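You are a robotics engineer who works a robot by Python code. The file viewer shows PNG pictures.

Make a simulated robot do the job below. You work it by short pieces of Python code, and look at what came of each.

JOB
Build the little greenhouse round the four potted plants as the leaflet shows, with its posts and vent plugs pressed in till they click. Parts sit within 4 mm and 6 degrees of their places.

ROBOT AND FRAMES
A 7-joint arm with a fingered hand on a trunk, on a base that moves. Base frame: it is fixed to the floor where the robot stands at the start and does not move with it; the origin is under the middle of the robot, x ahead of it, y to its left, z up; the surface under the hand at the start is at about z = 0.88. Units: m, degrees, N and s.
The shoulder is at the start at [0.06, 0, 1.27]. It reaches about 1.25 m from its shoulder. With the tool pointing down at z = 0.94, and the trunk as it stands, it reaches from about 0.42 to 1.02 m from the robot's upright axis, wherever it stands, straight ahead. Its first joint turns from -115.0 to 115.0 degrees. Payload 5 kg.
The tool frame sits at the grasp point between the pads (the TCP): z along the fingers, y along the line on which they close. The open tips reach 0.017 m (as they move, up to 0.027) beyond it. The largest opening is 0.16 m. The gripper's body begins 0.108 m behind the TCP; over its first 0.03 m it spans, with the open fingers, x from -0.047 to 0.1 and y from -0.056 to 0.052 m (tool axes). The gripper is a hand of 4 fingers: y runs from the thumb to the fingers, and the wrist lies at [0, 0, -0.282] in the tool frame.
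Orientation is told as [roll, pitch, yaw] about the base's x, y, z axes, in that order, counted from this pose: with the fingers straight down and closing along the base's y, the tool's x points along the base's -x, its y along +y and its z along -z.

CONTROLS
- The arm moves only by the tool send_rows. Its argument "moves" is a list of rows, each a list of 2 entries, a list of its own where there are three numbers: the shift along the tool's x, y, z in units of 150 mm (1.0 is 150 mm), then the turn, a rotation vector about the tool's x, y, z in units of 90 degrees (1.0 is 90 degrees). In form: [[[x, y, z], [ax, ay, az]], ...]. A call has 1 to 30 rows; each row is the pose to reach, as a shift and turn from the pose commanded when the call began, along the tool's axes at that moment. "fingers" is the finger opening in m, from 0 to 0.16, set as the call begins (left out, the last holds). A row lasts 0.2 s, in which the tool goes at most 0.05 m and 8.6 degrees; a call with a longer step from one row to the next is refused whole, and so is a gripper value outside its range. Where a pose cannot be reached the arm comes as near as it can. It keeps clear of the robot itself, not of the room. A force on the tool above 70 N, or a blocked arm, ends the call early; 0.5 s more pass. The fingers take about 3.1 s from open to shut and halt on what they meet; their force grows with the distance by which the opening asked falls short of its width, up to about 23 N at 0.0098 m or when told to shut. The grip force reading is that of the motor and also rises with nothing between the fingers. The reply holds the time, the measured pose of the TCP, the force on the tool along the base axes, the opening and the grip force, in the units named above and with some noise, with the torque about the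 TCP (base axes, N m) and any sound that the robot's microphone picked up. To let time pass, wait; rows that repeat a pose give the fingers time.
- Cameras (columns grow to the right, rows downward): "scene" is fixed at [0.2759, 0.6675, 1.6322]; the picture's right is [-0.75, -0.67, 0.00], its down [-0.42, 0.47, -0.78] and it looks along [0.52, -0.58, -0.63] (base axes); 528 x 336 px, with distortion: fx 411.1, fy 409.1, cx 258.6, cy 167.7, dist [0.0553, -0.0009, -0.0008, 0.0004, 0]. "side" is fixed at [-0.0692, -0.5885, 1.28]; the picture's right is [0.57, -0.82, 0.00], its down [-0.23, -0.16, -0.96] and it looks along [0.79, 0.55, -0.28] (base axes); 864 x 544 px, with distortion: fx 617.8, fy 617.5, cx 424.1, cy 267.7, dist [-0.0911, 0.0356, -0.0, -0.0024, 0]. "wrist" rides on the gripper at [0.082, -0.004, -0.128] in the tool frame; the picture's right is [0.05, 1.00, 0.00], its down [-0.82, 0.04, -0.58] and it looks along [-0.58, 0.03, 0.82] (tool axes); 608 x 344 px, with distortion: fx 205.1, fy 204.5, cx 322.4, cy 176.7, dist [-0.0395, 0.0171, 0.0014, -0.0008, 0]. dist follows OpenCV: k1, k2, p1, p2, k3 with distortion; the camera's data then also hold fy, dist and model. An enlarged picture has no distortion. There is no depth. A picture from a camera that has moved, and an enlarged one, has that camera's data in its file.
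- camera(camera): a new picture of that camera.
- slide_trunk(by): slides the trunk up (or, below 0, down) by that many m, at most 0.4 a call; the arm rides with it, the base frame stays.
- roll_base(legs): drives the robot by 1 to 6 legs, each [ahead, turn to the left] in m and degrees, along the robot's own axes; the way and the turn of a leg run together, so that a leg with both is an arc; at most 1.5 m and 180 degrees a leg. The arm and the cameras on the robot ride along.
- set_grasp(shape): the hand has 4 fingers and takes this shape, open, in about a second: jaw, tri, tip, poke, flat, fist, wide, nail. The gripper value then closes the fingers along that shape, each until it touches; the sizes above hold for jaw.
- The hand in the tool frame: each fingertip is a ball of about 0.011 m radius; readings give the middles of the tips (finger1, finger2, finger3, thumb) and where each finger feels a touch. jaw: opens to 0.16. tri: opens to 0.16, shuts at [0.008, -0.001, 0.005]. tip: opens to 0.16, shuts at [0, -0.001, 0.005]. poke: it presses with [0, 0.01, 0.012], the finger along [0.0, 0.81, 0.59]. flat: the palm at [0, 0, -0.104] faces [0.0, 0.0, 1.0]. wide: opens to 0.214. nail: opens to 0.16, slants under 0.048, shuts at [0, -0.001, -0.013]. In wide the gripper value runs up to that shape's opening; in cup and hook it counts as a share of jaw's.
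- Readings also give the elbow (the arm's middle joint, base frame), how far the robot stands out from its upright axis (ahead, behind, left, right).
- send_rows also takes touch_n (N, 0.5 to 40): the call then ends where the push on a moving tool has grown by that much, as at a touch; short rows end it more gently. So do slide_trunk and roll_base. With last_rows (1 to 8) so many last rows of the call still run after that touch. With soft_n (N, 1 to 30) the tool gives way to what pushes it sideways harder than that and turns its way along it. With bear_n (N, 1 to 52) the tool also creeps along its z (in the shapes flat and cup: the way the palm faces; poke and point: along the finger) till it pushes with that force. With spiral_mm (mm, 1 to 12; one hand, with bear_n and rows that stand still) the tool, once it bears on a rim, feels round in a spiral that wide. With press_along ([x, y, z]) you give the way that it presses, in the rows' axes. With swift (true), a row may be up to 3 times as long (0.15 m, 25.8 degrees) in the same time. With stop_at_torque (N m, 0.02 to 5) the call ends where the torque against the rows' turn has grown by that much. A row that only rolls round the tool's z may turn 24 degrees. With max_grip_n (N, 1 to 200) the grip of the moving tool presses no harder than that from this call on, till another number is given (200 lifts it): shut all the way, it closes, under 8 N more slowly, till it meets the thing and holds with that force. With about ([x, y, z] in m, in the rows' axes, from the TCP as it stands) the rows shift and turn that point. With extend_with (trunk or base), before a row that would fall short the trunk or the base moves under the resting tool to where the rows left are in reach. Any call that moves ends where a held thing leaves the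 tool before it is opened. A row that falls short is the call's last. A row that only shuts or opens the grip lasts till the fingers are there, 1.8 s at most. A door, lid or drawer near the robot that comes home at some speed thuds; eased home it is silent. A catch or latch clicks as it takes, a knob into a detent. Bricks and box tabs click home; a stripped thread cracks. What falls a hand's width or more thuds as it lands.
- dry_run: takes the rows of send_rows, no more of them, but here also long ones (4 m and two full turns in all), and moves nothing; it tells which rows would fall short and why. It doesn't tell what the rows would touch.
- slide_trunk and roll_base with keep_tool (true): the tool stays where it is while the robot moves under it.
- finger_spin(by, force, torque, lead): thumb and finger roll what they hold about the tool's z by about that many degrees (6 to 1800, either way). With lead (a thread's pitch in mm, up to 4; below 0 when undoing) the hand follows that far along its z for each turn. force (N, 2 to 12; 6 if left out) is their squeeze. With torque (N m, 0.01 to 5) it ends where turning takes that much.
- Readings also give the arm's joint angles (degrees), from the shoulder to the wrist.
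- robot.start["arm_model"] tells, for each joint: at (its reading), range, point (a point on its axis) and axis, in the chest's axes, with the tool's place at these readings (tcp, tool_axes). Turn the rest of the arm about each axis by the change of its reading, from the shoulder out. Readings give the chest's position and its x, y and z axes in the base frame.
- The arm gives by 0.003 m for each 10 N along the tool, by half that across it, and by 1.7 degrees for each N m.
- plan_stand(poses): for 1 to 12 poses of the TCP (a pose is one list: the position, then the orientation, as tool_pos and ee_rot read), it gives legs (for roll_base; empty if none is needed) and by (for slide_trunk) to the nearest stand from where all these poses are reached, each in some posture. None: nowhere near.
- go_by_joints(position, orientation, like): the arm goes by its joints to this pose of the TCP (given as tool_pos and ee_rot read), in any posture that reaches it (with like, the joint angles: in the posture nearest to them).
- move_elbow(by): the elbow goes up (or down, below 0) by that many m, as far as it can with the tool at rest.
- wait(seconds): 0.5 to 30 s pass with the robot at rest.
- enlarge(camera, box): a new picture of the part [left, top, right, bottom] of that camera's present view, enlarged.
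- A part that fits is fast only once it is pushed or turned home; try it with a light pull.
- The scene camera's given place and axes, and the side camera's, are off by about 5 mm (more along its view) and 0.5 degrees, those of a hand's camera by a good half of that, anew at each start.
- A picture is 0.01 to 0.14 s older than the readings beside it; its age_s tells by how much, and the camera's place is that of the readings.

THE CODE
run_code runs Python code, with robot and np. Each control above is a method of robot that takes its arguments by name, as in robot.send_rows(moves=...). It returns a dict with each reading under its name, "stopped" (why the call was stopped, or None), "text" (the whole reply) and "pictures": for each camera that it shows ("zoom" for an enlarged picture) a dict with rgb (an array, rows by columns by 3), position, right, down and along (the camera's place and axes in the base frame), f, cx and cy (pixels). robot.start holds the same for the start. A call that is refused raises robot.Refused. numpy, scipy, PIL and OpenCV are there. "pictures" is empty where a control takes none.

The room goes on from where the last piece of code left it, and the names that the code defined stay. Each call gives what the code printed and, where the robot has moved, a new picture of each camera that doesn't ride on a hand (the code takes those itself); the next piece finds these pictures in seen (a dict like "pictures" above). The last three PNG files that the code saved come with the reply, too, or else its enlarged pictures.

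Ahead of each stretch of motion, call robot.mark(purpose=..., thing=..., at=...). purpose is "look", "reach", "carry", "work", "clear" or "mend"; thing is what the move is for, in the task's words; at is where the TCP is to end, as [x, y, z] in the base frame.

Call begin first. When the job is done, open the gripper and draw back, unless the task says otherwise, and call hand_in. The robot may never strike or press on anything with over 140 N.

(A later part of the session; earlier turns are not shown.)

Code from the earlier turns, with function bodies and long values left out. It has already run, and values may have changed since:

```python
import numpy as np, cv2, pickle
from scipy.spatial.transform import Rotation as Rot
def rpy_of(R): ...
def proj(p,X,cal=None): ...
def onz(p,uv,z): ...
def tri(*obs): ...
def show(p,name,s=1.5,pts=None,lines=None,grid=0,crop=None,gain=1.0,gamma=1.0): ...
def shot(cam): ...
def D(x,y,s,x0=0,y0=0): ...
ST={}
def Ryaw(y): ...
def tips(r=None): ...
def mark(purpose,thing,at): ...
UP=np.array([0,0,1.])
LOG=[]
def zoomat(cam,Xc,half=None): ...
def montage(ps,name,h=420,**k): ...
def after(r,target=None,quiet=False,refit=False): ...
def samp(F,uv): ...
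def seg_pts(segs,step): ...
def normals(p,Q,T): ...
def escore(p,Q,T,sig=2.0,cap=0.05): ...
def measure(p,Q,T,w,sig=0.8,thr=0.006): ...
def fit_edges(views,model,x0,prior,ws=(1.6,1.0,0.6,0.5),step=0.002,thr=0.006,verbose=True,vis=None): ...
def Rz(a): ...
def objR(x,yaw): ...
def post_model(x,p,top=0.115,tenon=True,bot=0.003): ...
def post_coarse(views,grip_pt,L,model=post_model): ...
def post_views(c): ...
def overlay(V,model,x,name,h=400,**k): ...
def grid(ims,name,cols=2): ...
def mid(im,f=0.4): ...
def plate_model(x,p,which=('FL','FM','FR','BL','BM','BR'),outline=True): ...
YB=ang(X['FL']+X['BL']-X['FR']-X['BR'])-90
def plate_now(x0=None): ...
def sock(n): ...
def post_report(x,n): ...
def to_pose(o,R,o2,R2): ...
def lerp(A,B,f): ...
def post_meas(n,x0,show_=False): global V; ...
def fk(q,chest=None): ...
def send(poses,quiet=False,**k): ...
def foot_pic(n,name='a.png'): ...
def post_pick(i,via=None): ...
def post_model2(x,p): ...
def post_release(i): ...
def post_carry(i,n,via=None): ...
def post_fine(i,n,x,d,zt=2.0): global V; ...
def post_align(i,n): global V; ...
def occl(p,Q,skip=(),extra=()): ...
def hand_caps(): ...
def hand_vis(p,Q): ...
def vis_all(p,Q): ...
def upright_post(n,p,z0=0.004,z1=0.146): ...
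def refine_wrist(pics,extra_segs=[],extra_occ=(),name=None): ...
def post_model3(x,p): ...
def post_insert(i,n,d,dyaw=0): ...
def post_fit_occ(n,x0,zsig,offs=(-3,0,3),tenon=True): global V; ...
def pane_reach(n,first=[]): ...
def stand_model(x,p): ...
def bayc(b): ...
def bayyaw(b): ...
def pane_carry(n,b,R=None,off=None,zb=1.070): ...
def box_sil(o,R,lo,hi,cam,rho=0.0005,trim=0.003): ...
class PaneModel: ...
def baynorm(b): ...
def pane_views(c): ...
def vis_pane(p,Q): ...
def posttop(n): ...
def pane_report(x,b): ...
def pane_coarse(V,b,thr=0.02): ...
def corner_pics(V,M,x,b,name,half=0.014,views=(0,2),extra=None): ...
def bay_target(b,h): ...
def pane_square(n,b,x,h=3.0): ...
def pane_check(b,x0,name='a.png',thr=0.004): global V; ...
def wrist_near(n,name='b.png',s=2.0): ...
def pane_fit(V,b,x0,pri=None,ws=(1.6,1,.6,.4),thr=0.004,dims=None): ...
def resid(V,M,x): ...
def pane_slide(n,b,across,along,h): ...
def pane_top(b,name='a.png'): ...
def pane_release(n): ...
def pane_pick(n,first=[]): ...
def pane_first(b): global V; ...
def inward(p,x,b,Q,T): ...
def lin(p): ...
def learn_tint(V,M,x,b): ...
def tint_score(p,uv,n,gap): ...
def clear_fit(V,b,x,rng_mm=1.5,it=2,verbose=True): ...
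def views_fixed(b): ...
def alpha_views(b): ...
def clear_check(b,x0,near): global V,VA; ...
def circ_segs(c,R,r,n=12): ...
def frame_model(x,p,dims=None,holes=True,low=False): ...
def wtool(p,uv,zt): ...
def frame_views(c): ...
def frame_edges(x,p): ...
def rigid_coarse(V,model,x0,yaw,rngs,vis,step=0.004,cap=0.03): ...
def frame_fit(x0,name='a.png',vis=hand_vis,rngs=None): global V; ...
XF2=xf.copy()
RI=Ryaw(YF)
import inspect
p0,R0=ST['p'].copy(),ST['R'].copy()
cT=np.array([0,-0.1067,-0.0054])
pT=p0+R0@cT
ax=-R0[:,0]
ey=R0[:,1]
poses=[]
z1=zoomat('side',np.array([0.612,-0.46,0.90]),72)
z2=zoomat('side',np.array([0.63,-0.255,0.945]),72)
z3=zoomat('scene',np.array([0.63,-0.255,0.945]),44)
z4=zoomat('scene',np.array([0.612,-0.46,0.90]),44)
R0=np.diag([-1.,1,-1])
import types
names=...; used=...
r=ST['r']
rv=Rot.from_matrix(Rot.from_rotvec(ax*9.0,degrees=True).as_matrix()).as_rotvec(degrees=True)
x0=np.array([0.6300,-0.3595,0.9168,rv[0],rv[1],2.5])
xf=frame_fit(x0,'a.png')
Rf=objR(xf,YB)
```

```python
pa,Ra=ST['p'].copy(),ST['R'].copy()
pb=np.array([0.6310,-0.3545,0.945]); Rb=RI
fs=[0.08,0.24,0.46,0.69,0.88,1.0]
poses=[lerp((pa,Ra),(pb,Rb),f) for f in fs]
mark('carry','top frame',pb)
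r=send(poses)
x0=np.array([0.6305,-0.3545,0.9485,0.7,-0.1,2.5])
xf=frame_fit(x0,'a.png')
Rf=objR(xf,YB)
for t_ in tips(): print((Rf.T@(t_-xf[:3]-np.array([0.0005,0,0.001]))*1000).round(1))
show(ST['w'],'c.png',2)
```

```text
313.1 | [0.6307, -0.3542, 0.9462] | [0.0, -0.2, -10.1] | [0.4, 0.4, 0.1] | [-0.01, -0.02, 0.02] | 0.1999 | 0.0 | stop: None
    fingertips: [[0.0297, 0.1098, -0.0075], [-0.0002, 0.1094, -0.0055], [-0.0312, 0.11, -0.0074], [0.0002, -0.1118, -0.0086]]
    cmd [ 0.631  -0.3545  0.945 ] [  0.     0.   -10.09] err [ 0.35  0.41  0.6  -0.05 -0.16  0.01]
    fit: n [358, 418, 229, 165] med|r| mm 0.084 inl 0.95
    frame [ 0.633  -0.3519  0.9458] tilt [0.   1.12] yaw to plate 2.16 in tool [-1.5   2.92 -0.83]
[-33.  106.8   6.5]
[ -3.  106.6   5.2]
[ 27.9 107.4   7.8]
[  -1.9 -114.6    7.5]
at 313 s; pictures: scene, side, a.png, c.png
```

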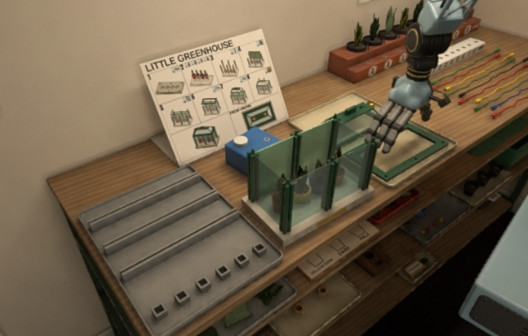

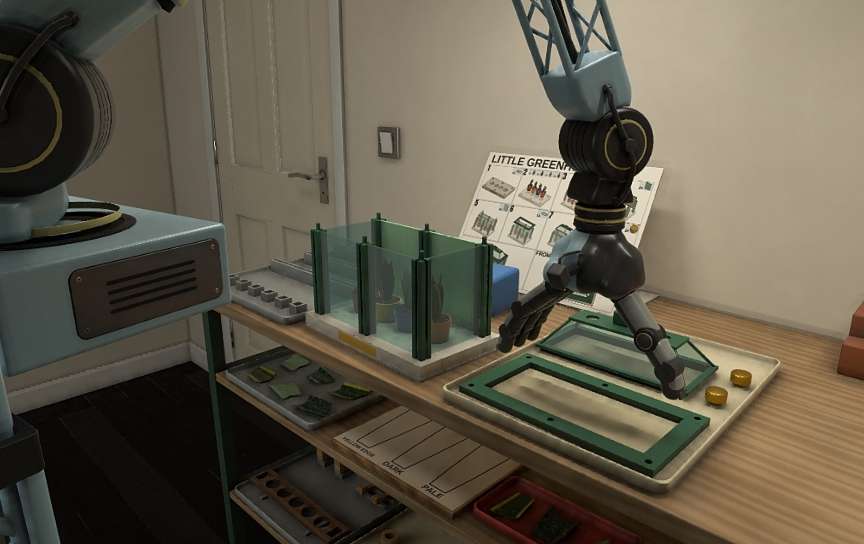

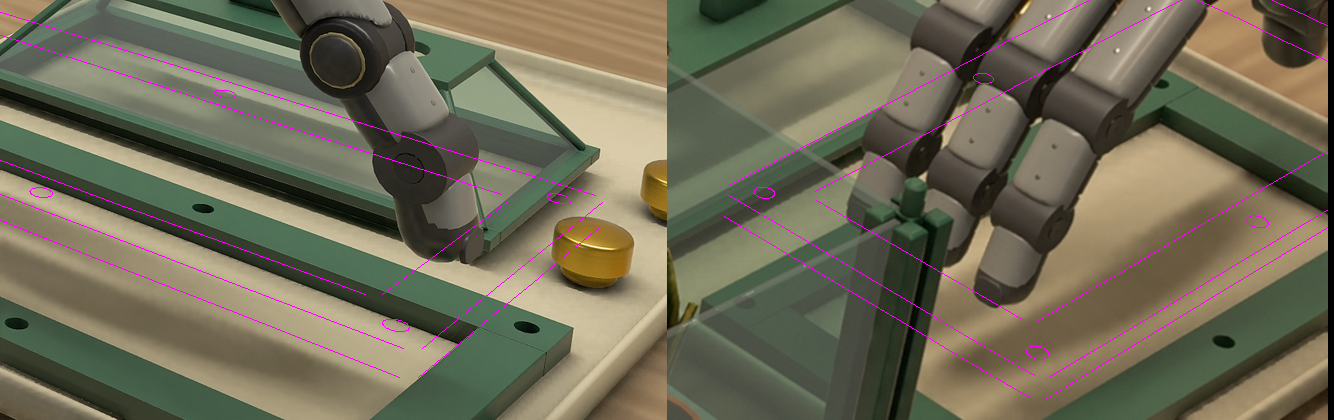

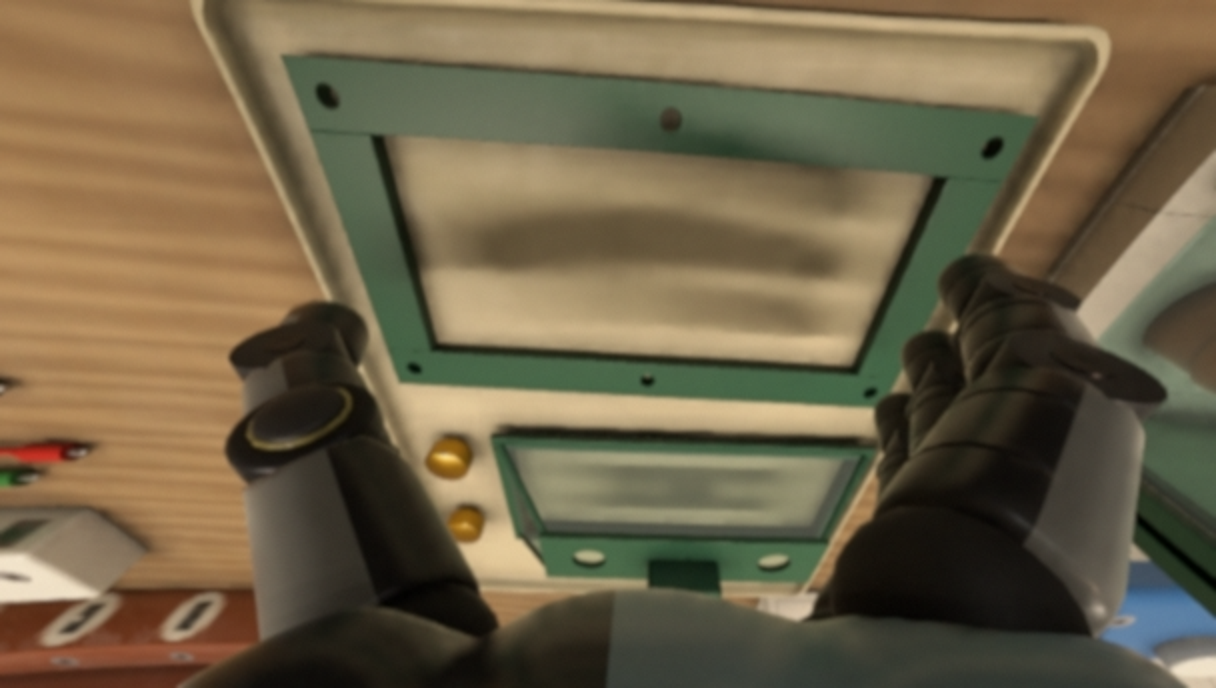

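```python
print(ST['r']['text'][-300:], ST['r'].get('heard'))
for e in LOG[-16:]:
    d=e[0]; print(d['t'],d['tool_pos'],d['ee_rot'],d['ft_force'],d['moment'],d['grip_width'],d['grasp_force'],d.get('shape'),d['stopped'],d.get('heard'))
    print('     tips',d.get('fingertips'),'\n     touch',d.get('touch'))
x0=XF2.copy(); x0[0]+=0.002; x0[1]+=0.012
xf=frame_fit(x0,'a.png',rngs=[(-6,-4,-2,0,2,4,6),(-6,-4,-2,0,2,4,6),(0,),(0,),(0,),(-1,-0.5,0,0.5,1)])
print(xf)
z1=zoomat('side',np.array([0.66,-0.355,0.89]),190); show(z1,'b.png',1.6)
z2=zoomat('scene',np.array([0.66,-0.32,0.89]),75); show(z2,'c.png',2.5)
```

```text
s allow a turn about the tool's z of: [350.0, -110.0]
trunk travel left (down, up): [-0.625, 0.365]
robot x, y, heading: [0.1083, 0.0036, 0.0]
stands out: [0.59, 0.31, 0.35, 0.482]
chest position: [0.1089, -0.0001, 1.2697]
chest axes: [[1.0, -0.0003, 0.0], [0.0003, 1.0, 0.0002], [0.0, -0.0002, 1.0]] None
278.3 [0.7293, 0.1279, 1.2063] [8.0, -0.2, -12.3] [0.5, -0.3, 0.0] [-0.01, 0.0, 0.0] 0.0 22.6 jaw None None
     tips [[0.0296, 0.0087, 0.0049], [0.0002, 0.0093, 0.0066], [-0.0297, 0.009, 0.0066], [0.0004, -0.0123, 0.0034]] 
     touch [[0.0296, 0.001, 0.0037], [-0.0005, 0.0013, 0.0045], [-0.0302, 0.0006, 0.0051], [0.0003, -0.0026, 0.0047]]
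286.3 [0.728, 0.1273, 1.0408] [8.0, -0.2, -12.3] [-0.7, -0.6, 2.9] [0.01, -0.05, -0.04] 0.0 23.4 jaw None None
     tips [[0.0296, 0.0087, 0.0049], [0.0002, 0.0093, 0.0066], [-0.0295, 0.008, 0.006], [0.0004, -0.0123, 0.0034]] 
     touch [[0.0304, 0.0009, 0.0042], [-0.0001, 0.0012, 0.0047], [-0.0307, 0.0004, 0.005], [-0.0005, -0.0021, 0.0051]]
288.7 [0.7289, 0.1272, 1.0969] [8.0, -0.2, -12.2] [0.4, 0.5, 0.0] [-0.02, 0.01, 0.0] 0.0282 0.0 jaw None None
     tips [[0.0302, 0.0237, 0.0059], [-0.0002, 0.0237, 0.0055], [-0.0298, 0.0237, 0.0063], [0.0002, -0.0275, 0.0038]] 
     touch None
293.0 [0.6383, -0.3573, 0.9166] [0.0, 0.1, -99.8] [0.3, 0.7, 0.2] [0.03, 0.01, -0.02] 0.1557 0.1 jaw None None
     tips [[0.0302, 0.088, 0.0059], [-0.0001, 0.0883, 0.0065], [-0.0301, 0.089, 0.0067], [0.0002, -0.0906, 0.0037]] 
     touch None
295.5 [0.6395, -0.3567, 0.9018] [0.1, 0.1, -99.8] [-0.9, 0.1, 1.6] [0.04, -0.02, -0.01] 0.1557 0.0 jaw stopped in row 9: the force on the tool changed by as much as was asked; the commanded pose now lies on the row's line, as far along as the tool got None
     tips [[0.0302, 0.088, 0.0059], [-0.0001, 0.0883, 0.0065], [-0.0301, 0.089, 0.0067], [0.0002, -0.0906, 0.0037]] 
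     touch [None, [0.0003, 0.0878, 0.0165], [-0.03, 0.0881, 0.0159], [-0.0007, -0.0887, 0.0141]]
296.2 [0.6394, -0.3567, 0.9021] [0.0, 0.1, -99.8] [0.6, 0.2, 2.4] [0.06, 0.02, -0.01] 0.1509 15.8 jaw None None
     tips [[0.0301, 0.0846, 0.0079], [0.0004, 0.0845, 0.0067], [-0.0298, 0.085, 0.0054], [0.0002, -0.0896, 0.0041]] 
     touch [[0.0297, 0.0773, 0.0075], [0.0001, 0.0781, 0.0089], [-0.0302, 0.077, 0.0075], [0.0007, -0.079, 0.0066]]
298.1 [0.6375, -0.356, 0.9193] [0.0, 0.1, -99.8] [-0.8, -0.2, 0.3] [-0.01, 0.0, 0.01] 0.1428 0.0 jaw stopped in row 6: the held thing left the tool; the commanded pose is now the measured one None
     tips [[0.0301, 0.0817, 0.0071], [0.0007, 0.0819, 0.0064], [-0.0303, 0.0816, 0.007], [0.001, -0.0834, 0.0052]] 
     touch None
299.0 [0.6361, -0.3553, 0.9454] [0.1, 0.1, -99.8] [0.1, 0.0, 0.2] [0.03, 0.03, 0.01] 0.1439 0.0 jaw None None
     tips [[0.0301, 0.0817, 0.0071], [0.0003, 0.0823, 0.0057], [-0.0303, 0.0816, 0.007], [-0.0002, -0.0853, 0.0042]] 
     touch None
299.9 [0.6361, -0.3553, 0.9451] [0.0, 0.1, -99.8] [-0.8, -0.4, -0.1] [-0.03, 0.01, -0.01] 0.2131 0.1 wide None None
     tips [[0.03, 0.1186, -0.0109], [-0.0005, 0.1179, -0.011], [-0.031, 0.1176, -0.0113], [0.0003, -0.1179, -0.0156]] 
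     touch None
302.3 [0.6376, -0.3544, 0.9258] [0.0, 0.1, -99.8] [-0.3, 0.5, 0.9] [-0.01, 0.04, 0.01] 0.1581 0.2 wide None None
     tips [[0.0301, 0.0887, 0.0065], [-0.0002, 0.0889, 0.0065], [-0.0302, 0.0888, 0.006], [-0.0001, -0.0909, 0.0042]] 
     touch None
305.3 [0.6317, -0.3541, 0.9109] [-0.1, 0.0, -10.1] [0.5, 0.6, -0.4] [-0.01, 0.03, 0.0] 0.1806 0.0 wide None None
     tips [[0.0299, 0.1019, 0.0], [0.0, 0.1027, 0.0], [-0.0306, 0.1016, 0.0005], [-0.0005, -0.1038, -0.004]] 
     touch None
307.9 [0.6313, -0.354, 0.8952] [0.4, 0.0, -10.1] [0.4, 1.0, 4.9] [0.19, -0.02, 0.0] 0.1849 4.9 wide stopped in row 9: the force on the tool changed by as much as was asked; the commanded pose now lies on the row's line, as far along as the tool got None
     tips [[0.0297, 0.1009, 0.0005], [-0.0001, 0.1007, -0.0011], [-0.0306, 0.1016, 0.0005], [0.0002, -0.1048, -0.0039]] 
     touch [[0.0303, 0.1014, 0.0094], [0.0002, 0.1018, 0.0087], [-0.0305, 0.1011, 0.0083], [-0.0002, -0.1048, 0.0077]]
309.4 [0.6306, -0.3559, 0.8906] [-0.4, -0.1, -10.1] [-0.3, -1.4, 5.7] [-0.15, 0.07, -0.04] 0.1993 0.1 wide None None
     tips [[0.0296, 0.1067, -0.0049], [-0.0002, 0.1067, -0.005], [-0.0303, 0.1065, -0.0045], [-0.0002, -0.1067, -0.0054]] 
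     touch [[0.0305, 0.1167, -0.0054], [-0.0001, 0.1172, -0.0053], [-0.0312, 0.1173, -0.0054], [0.0003, -0.1178, -0.0039]]
311.4 [0.6309, -0.3611, 0.9153] [9.0, -0.2, -10.3] [-1.7, 0.9, 14.6] [-2.25, 0.47, -0.28] 0.1984 0.0 wide None None
     tips [[0.0298, 0.1092, -0.0055], [-0.0002, 0.1094, -0.0055], [-0.0303, 0.1088, -0.006], [0.0001, -0.1049, -0.0039]] 
     touch [[0.0302, 0.1192, -0.0063], [-0.0001, 0.1192, -0.0065], [-0.0301, 0.1186, -0.0039], [0.0004, -0.1172, -0.0027]]
311.4 [0.6309, -0.3611, 0.9153] [9.0, -0.2, -10.3] [-1.7, 0.9, 14.6] [-2.25, 0.47, -0.28] 0.1984 0.0 wide None None
     tips [[0.0298, 0.1092, -0.0055], [-0.0002, 0.1094, -0.0055], [-0.0303, 0.1088, -0.006], [0.0001, -0.1049, -0.0039]] 
     touch [[0.0302, 0.1192, -0.0063], [-0.0001, 0.1192, -0.0065], [-0.0301, 0.1186, -0.0039], [0.0004, -0.1172, -0.0027]]
313.1 [0.6307, -0.3542, 0.9462] [0.0, -0.2, -10.1] [0.4, 0.4, 0.1] [-0.01, -0.02, 0.02] 0.1999 0.0 wide None None
     tips [[0.0297, 0.1098, -0.0075], [-0.0002, 0.1094, -0.0055], [-0.0312, 0.11, -0.0074], [0.0002, -0.1118, -0.0086]] 
     touch None
    fit: n [633, 738, 540, 458] med|r| mm 0.094 inl 0.9
    frame [ 0.6302 -0.3469  0.8945] tilt [ 0.01 -0.02] yaw to plate 1.61 in tool [ 2.08  7.32 50.5 ]
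[ 0.6302 -0.3469  0.8945  0.0083 -0.0163  1.6036]
at 313 s; pictures: a.png, b.png, c.png
```

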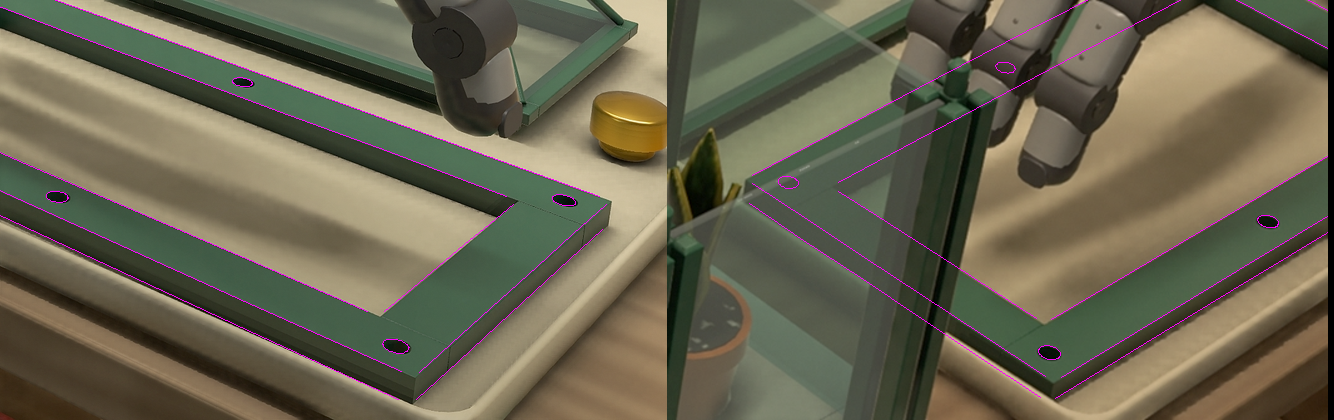

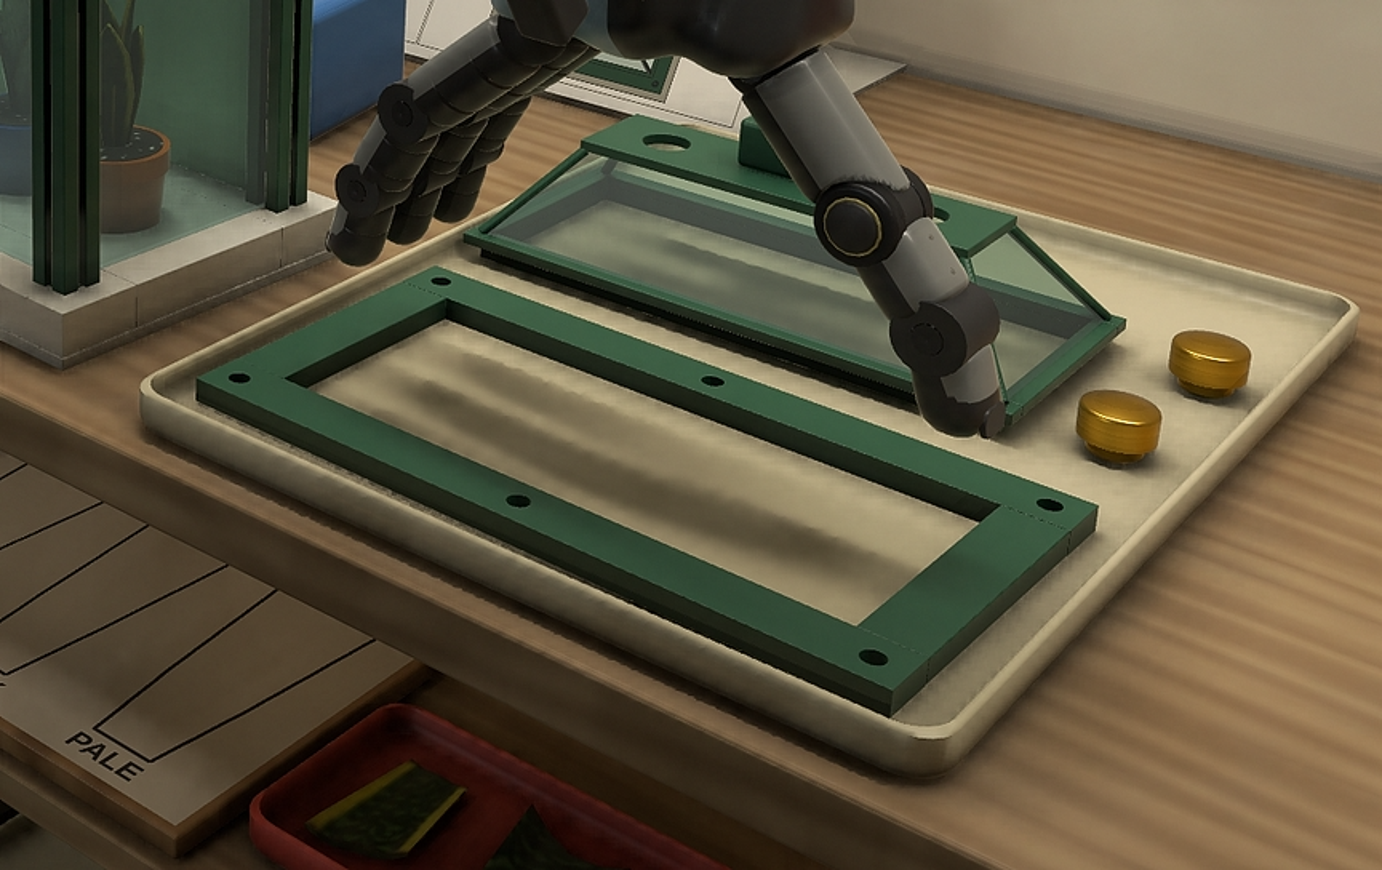

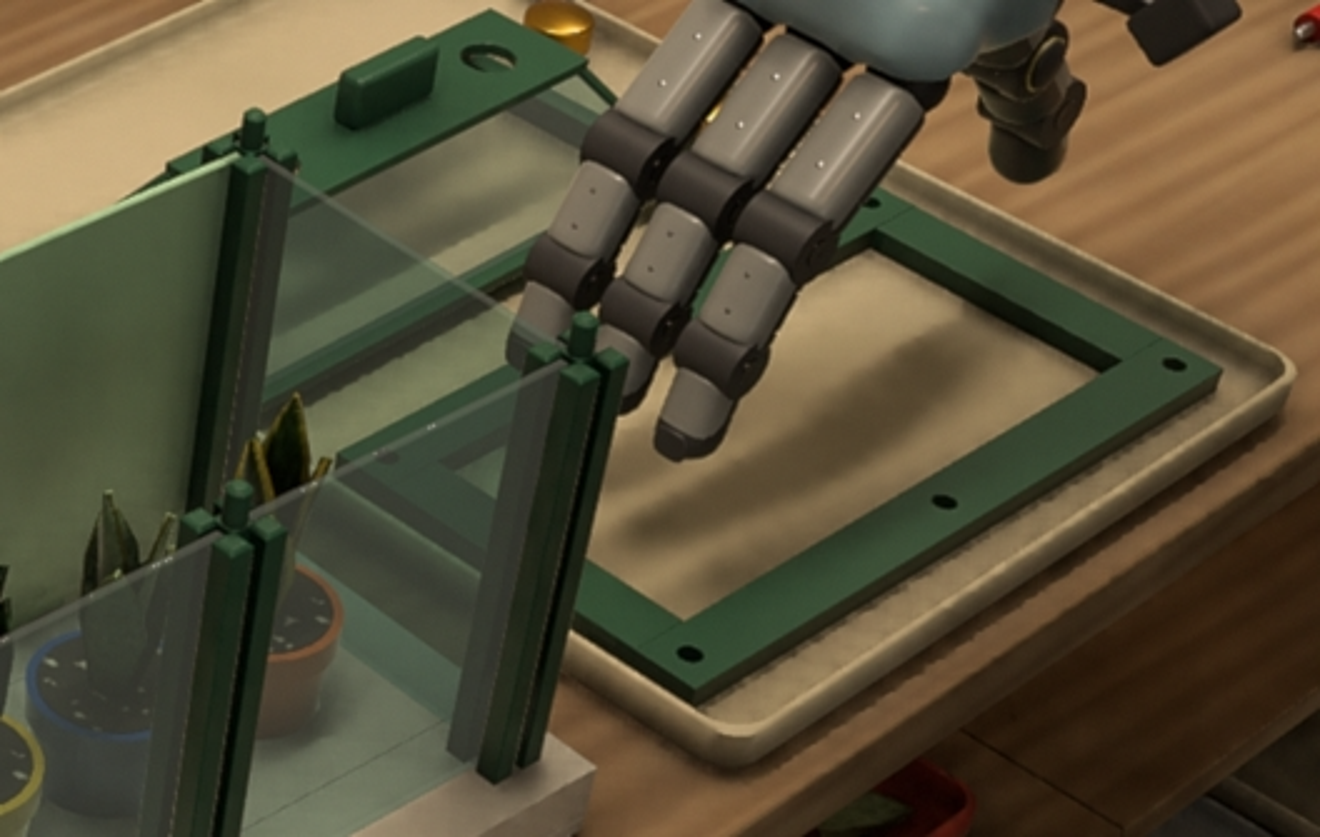

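```python
XF3=xf.copy(); Rf3=objR(XF3,YB); print(XF3, YB+XF3[5])
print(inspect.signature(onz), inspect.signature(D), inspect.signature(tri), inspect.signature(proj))
zA=zoomat('side',np.array([0.575,-0.20,0.89]),72); show(zA,'a.png',1.6,grid=50)
zB=zoomat('scene',np.array([0.56,-0.25,0.89]),44); show(zB,'b.png',2.6,grid=50)
wv=shot('wrist'); show(wv,'c.png',2.4,grid=50)
print(zA['rgb'].shape,zB['rgb'].shape)
```

```text
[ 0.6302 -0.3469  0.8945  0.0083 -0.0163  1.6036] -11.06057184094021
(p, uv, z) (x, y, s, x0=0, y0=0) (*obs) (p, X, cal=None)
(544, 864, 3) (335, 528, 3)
at 313 s; pictures: a.png, b.png, c.png
```

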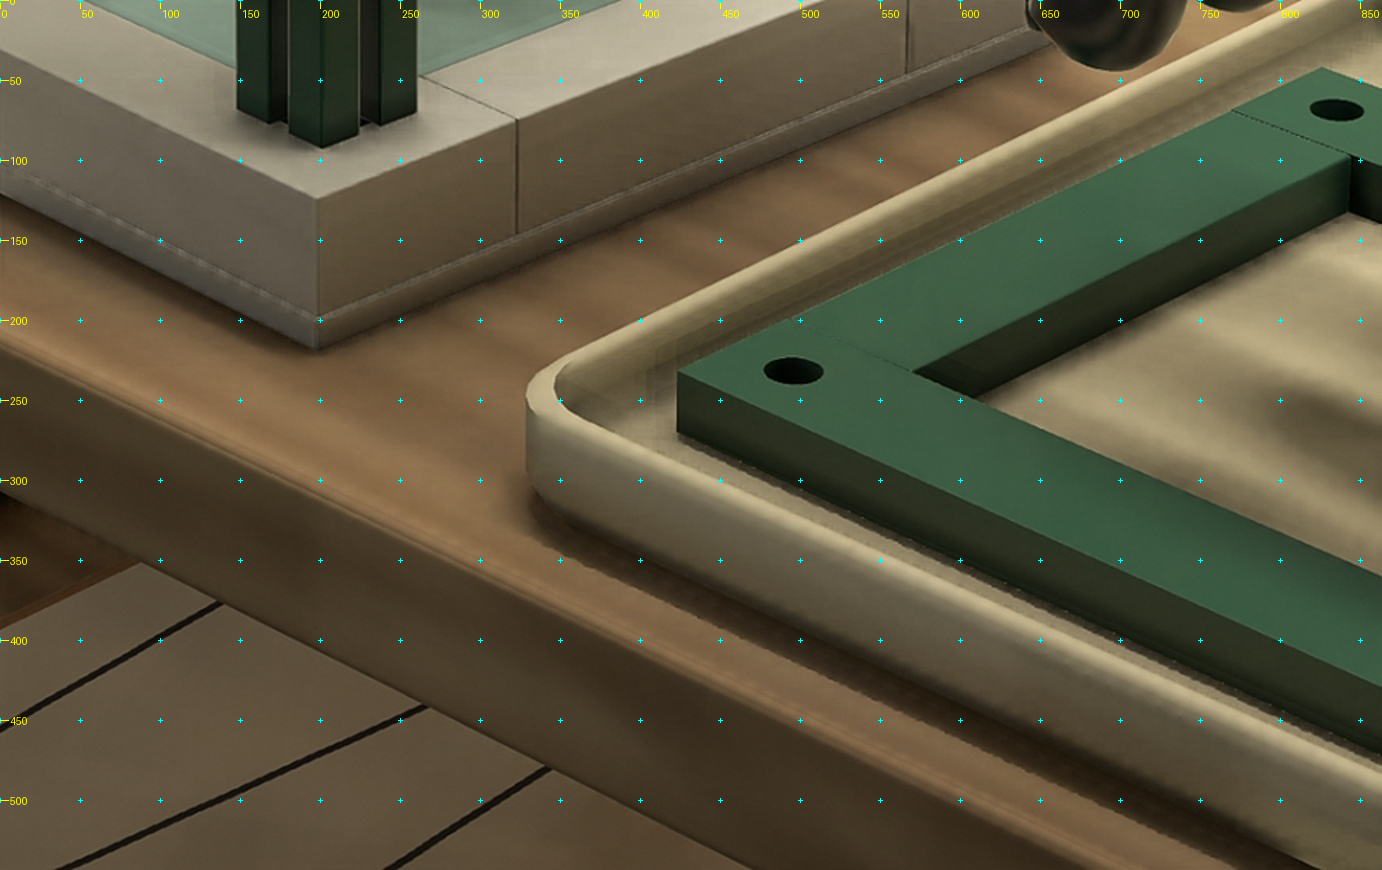

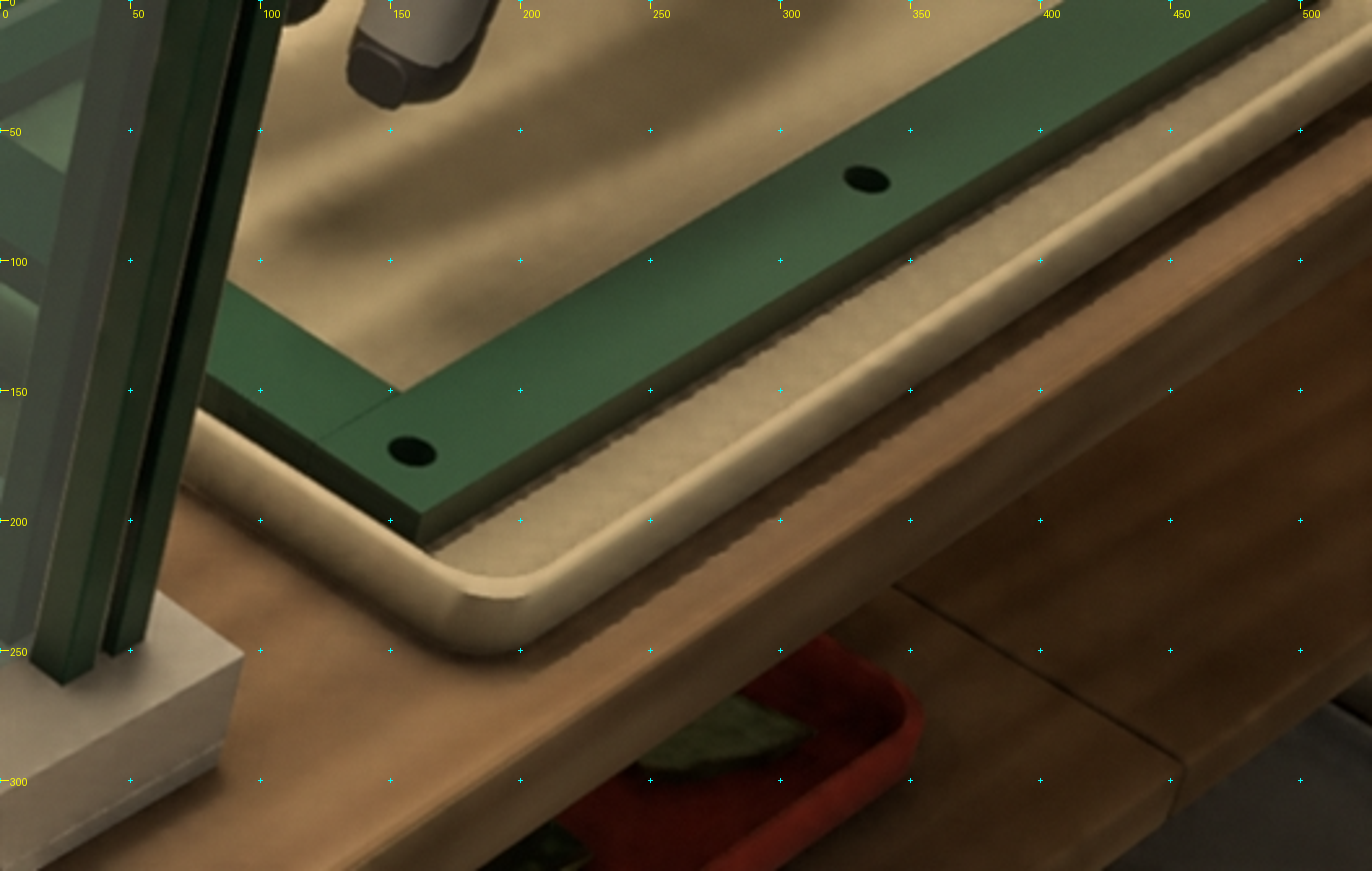

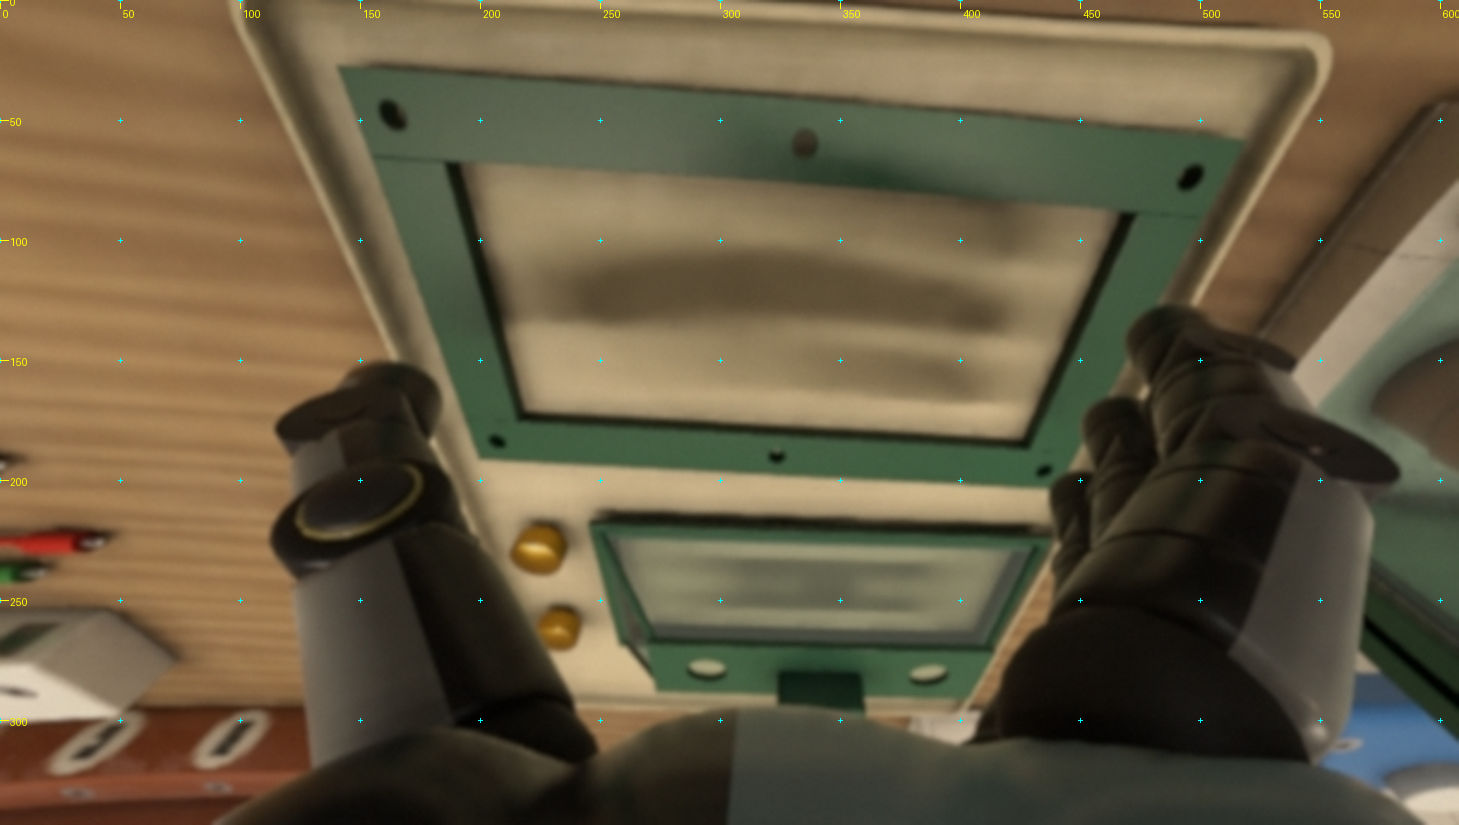

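```python
def inF(Xw): return ((Rf3.T@(np.array(Xw).reshape(3)-XF3[:3]))*1000).round(1)
zr=0.8945
print('side: left rim outer silhouette', [inF(onz(zA,D(x_,y_,1.6),zr)) for x_,y_ in ((620,328),(900,187),(1270,2))])
print('side: front rim inner silhouette', [inF(onz(zA,D(x_,y_,1.6),zr)) for x_,y_ in ((620,425),(900,555),(1380,772))])
print('scene: front rim inner', [inF(onz(zB,D(x_,y_,2.6),zr)) for x_,y_ in ((560,558),(900,337),(1370,28))])
print('scene: left rim inner', [inF(onz(zB,D(x_,y_,2.6),zr)) for x_,y_ in ((200,408),(420,548))])
print('plate corner', inF(onz(zA,D(317,197,1.6),0.9043)), inF(onz(zA,D(825,2,1.6),0.9043)))
zC=zoomat('side',np.array([0.735,-0.42,0.90]),72); zD=zoomat('side',np.array([0.77,-0.27,0.90]),72)
show(zC,'a.png',1.6,grid=50); show(zD,'b.png',1.6,grid=50)
```

```text
side: left rim outer silhouette [array([-72.8, 156.7,  -0. ]), array([ -6.6, 159.6,  -0. ]), array([ 92.2, 163.6,  -0.1])]
side: front rim inner silhouette [array([-94.9, 135.8,  -0. ]), array([-95.1,  83.4,   0. ]), array([-94.2,   4.5,   0. ])]
scene: front rim inner [array([-99.1, 132.1,  -0. ]), array([-97.4,  34. ,   0. ]), array([ -94.2, -117.1,    0. ])]
scene: left rim inner [array([-34.1, 150.7,  -0. ]), array([-82.7, 149.4,  -0. ])]
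plate corner [-88.2 204.9   9.8] [ 21.9 200.4   9.8]
at 313 s; pictures: a.png, b.png
```

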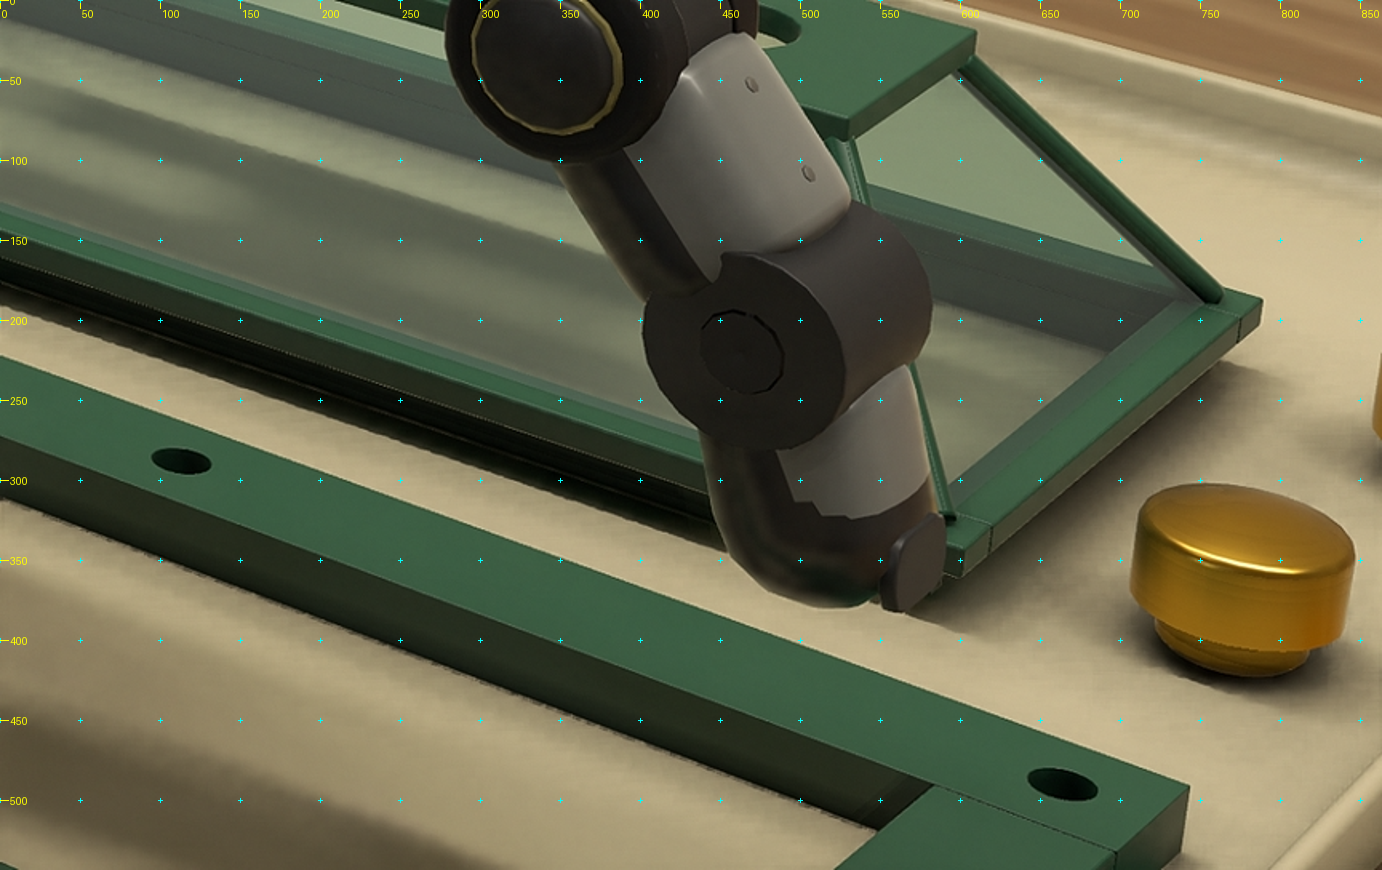

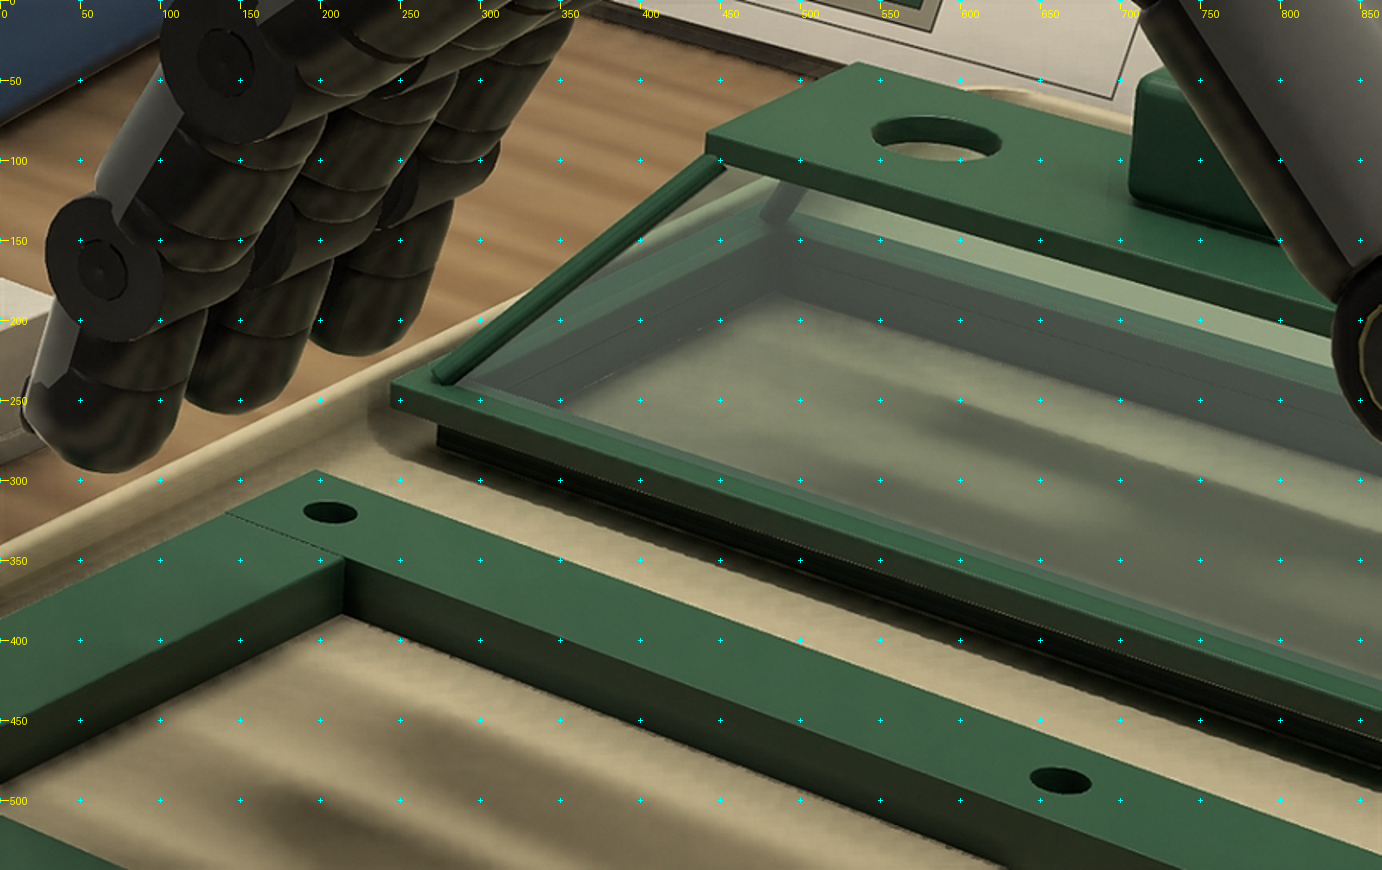

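```python
print('eave', inF(onz(zD,D(391,382,1.6),0.8966)), inF(onz(zC,D(963,548,1.6),0.8966)))
YF=YB+XF3[5]; RI=Ryaw(YF)
c0=XF3[:3]+np.array([0.0003,0.0015,0])
pa,Ra=ST['p'].copy(),ST['R'].copy()
mark('mend','top frame',[c0[0],c0[1],0.8925])
zs=[0.941,0.932,0.921,0.911,0.903,0.8975,0.894,0.8925]
fs=[0.2,0.55,0.85,1,1,1,1,1]
poses=[]
for z,f in zip(zs,fs):
    q=lerp((pa,Ra),(np.r_[c0[:2],0.9],RI),f); poses.append((np.r_[q[0][:2],z],q[1]))
r=send(poses,fingers=0.180)
t_=r.get('touch'); print(r['ft_force'],t_)
ok=t_ is not None and all(a is None or abs(abs(a[1])-abs(b[1]))<0.005 for a,b in zip(t_,r['fingertips'])) and r['ft_force'][2]<14
if ok:
    poses=[(np.r_[c0[:2],z],RI) for z in (0.8915,0.8905,0.8895,0.889)]
    r=send(poses,fingers=0.199)
z1=zoomat('side',np.array([0.612,-0.45,0.90]),72); z2=zoomat('side',np.array([0.63,-0.235,0.90]),72)
montage([z1,z2],'a.png',h=480)
```

```text
eave [111.3 151.5   2. ] [117.2 -94.5   2.1]
315.2 | [0.6309, -0.3465, 0.8959] | [0.3, -0.1, -11.1] | [-0.5, -1.6, 8.6] | [0.27, -0.04, 0.05] | 0.1746 | 0.1 | stop: None
    fingertips: [[0.03, 0.1014, 0.0009], [0.0, 0.1011, 0.0003], [-0.0301, 0.1003, 0.001], [0.0002, -0.1043, -0.0016]]
    touch: [[0.0305, 0.1012, 0.0097], [-0.0001, 0.1012, 0.0103], [-0.0299, 0.1005, 0.0093], [0.0003, -0.1051, 0.0086]]
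    cmd [ 0.6305 -0.3454  0.8925] [  0.     0.   -11.06] err [ 1.67 -1.9   2.99  0.26 -0.19 -0.03]
[-0.5, -1.6, 8.6] [[0.0305, 0.1012, 0.0097], [-0.0001, 0.1012, 0.0103], [-0.0299, 0.1005, 0.0093], [0.0003, -0.1051, 0.0086]]
316.6 | [0.6315, -0.3452, 0.8909] | [0.1, -0.1, -11.1] | [0.3, -0.7, 4.7] | [0.1, -0.01, -0.02] | 0.201 | 7.4 | stop: None
    fingertips: [[0.0302, 0.1059, -0.0052], [0.0008, 0.1059, -0.005], [-0.0295, 0.1061, -0.0045], [0.0002, -0.1072, -0.0053]]
    touch: [[0.0299, 0.1069, 0.0038], [0.0, 0.1059, 0.0053], [-0.0308, 0.106, 0.0052], [0.0, -0.1068, 0.0053]]
    cmd [ 0.6305 -0.3454  0.889 ] [  0.     0.   -11.06] err [ 1.8  -0.16  2.07  0.05 -0.15 -0.08]
at 317 s; pictures: scene, side, a.png
```

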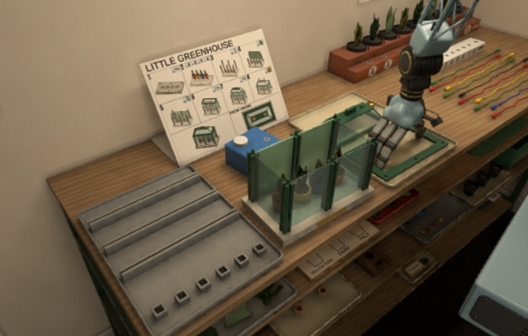

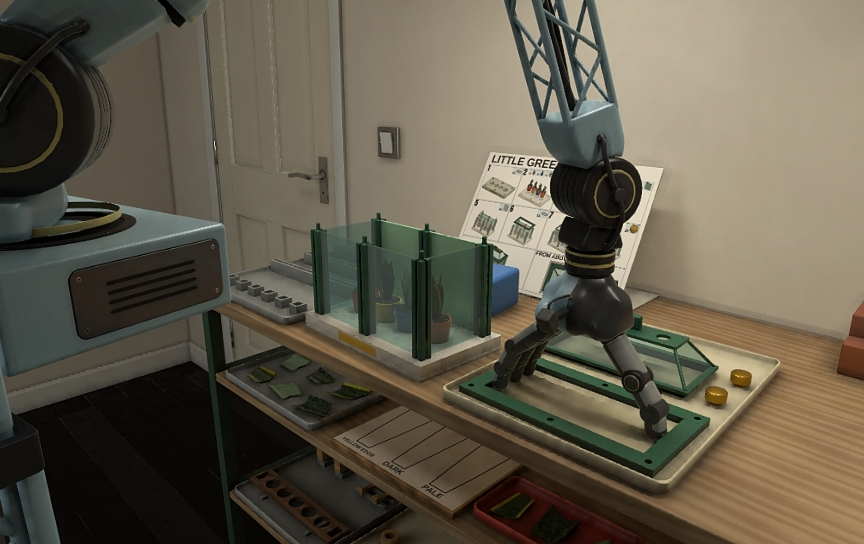

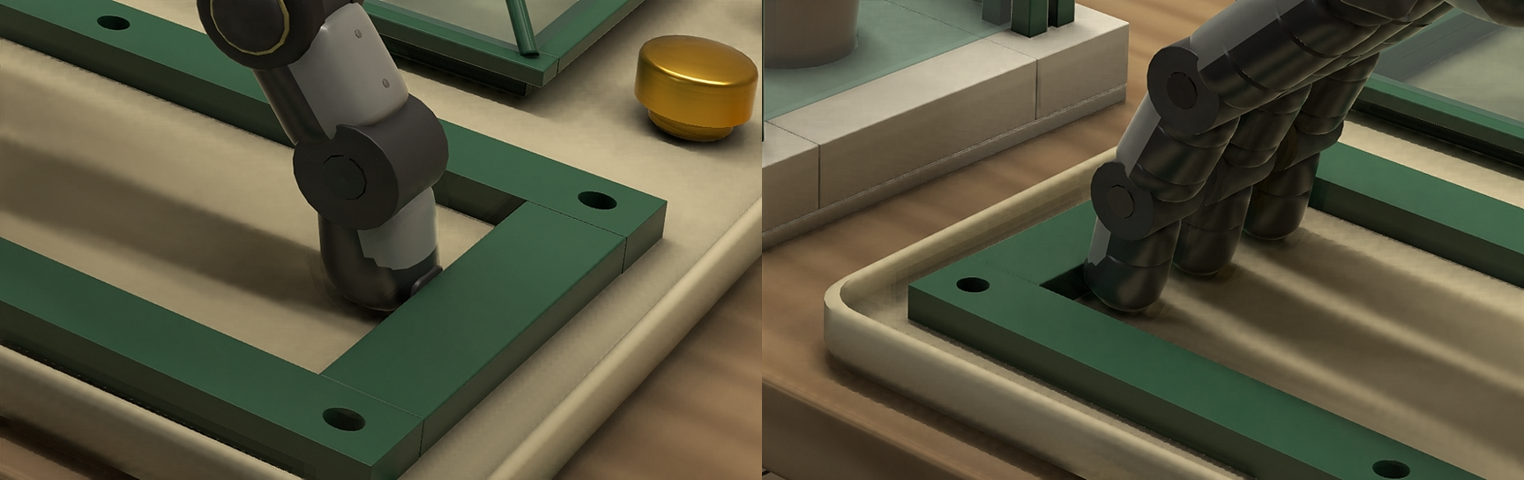

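```python
pT0,RT0=ST['p'].copy(),ST['R'].copy()
cT=np.array([0,-0.107,-0.0053]); pT=pT0+RT0@cT
axx=-RT0[:,0]; eyy=RT0[:,1]
def tiltpose(th,dz,sh=np.zeros(3)):
    Rq=Rot.from_rotvec(axx*th,degrees=True).as_matrix()@RT0
    c_=pT-eyy*0.0025*th/13.2-UP*dz+sh
    return (c_-Rq@cT,Rq)
poses=[tiltpose(0,0.0008),tiltpose(0,0.0015),tiltpose(1.0,0.002),tiltpose(3.0,0.002),tiltpose(5.2,0.002),tiltpose(6.8,0.002),tiltpose(7.5,0.002)]
mark('mend','top frame',poses[-1][0])
r=send(poses,fingers=0.206)
th=r['ee_rot'][0]+0.4
rv=axx*th
x0=np.r_[XF3[:3]+np.array([0,-0.001,0.142*np.sin(np.radians(th))]),rv[0],rv[1],XF3[5]]
xf=frame_fit(x0,'a.png')
Rf=objR(xf,YB)
for t_ in tips(): print((Rf.T@(t_-xf[:3]-np.array([0.0005,0,0.001]))*1000).round(1))
```

```text
319.7 | [0.6307, -0.3507, 0.9063] | [4.6, -0.3, -11.1] | [-2.7, -4.9, 12.7] | [-1.83, 0.45, 0.01] | 0.1844 | 0.0 | stop: None
    fingertips: [[0.0309, 0.1114, -0.0042], [0.0005, 0.1105, -0.0045], [-0.0298, 0.1113, -0.0038], [-0.0001, -0.1018, -0.0052]]
    touch: [[0.0308, 0.1224, 0.0013], [0.0002, 0.1229, -0.0002], [-0.0297, 0.1227, 0.0007], [-0.0003, -0.1133, -0.0009]]
    cmd [ 0.6302 -0.347   0.901 ] [  7.5    0.   -11.06] err [ 0.8  -3.8   5.19 -2.98  0.28 -0.08]
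    fit: n [505, 644, 508, 426] med|r| mm 0.096 inl 0.93
    frame [ 0.6303 -0.3471  0.9091] tilt [ 5.89 -1.16] yaw to plate 1.58 in tool [-0.07  1.03 -7.98]
[-30.3 107.5  -2. ]
[  0.1 106.6  -1.6]
[ 30.4 107.4  -2.1]
[   0.7 -105.6    4.3]
at 320 s; pictures: scene, side, a.png
```

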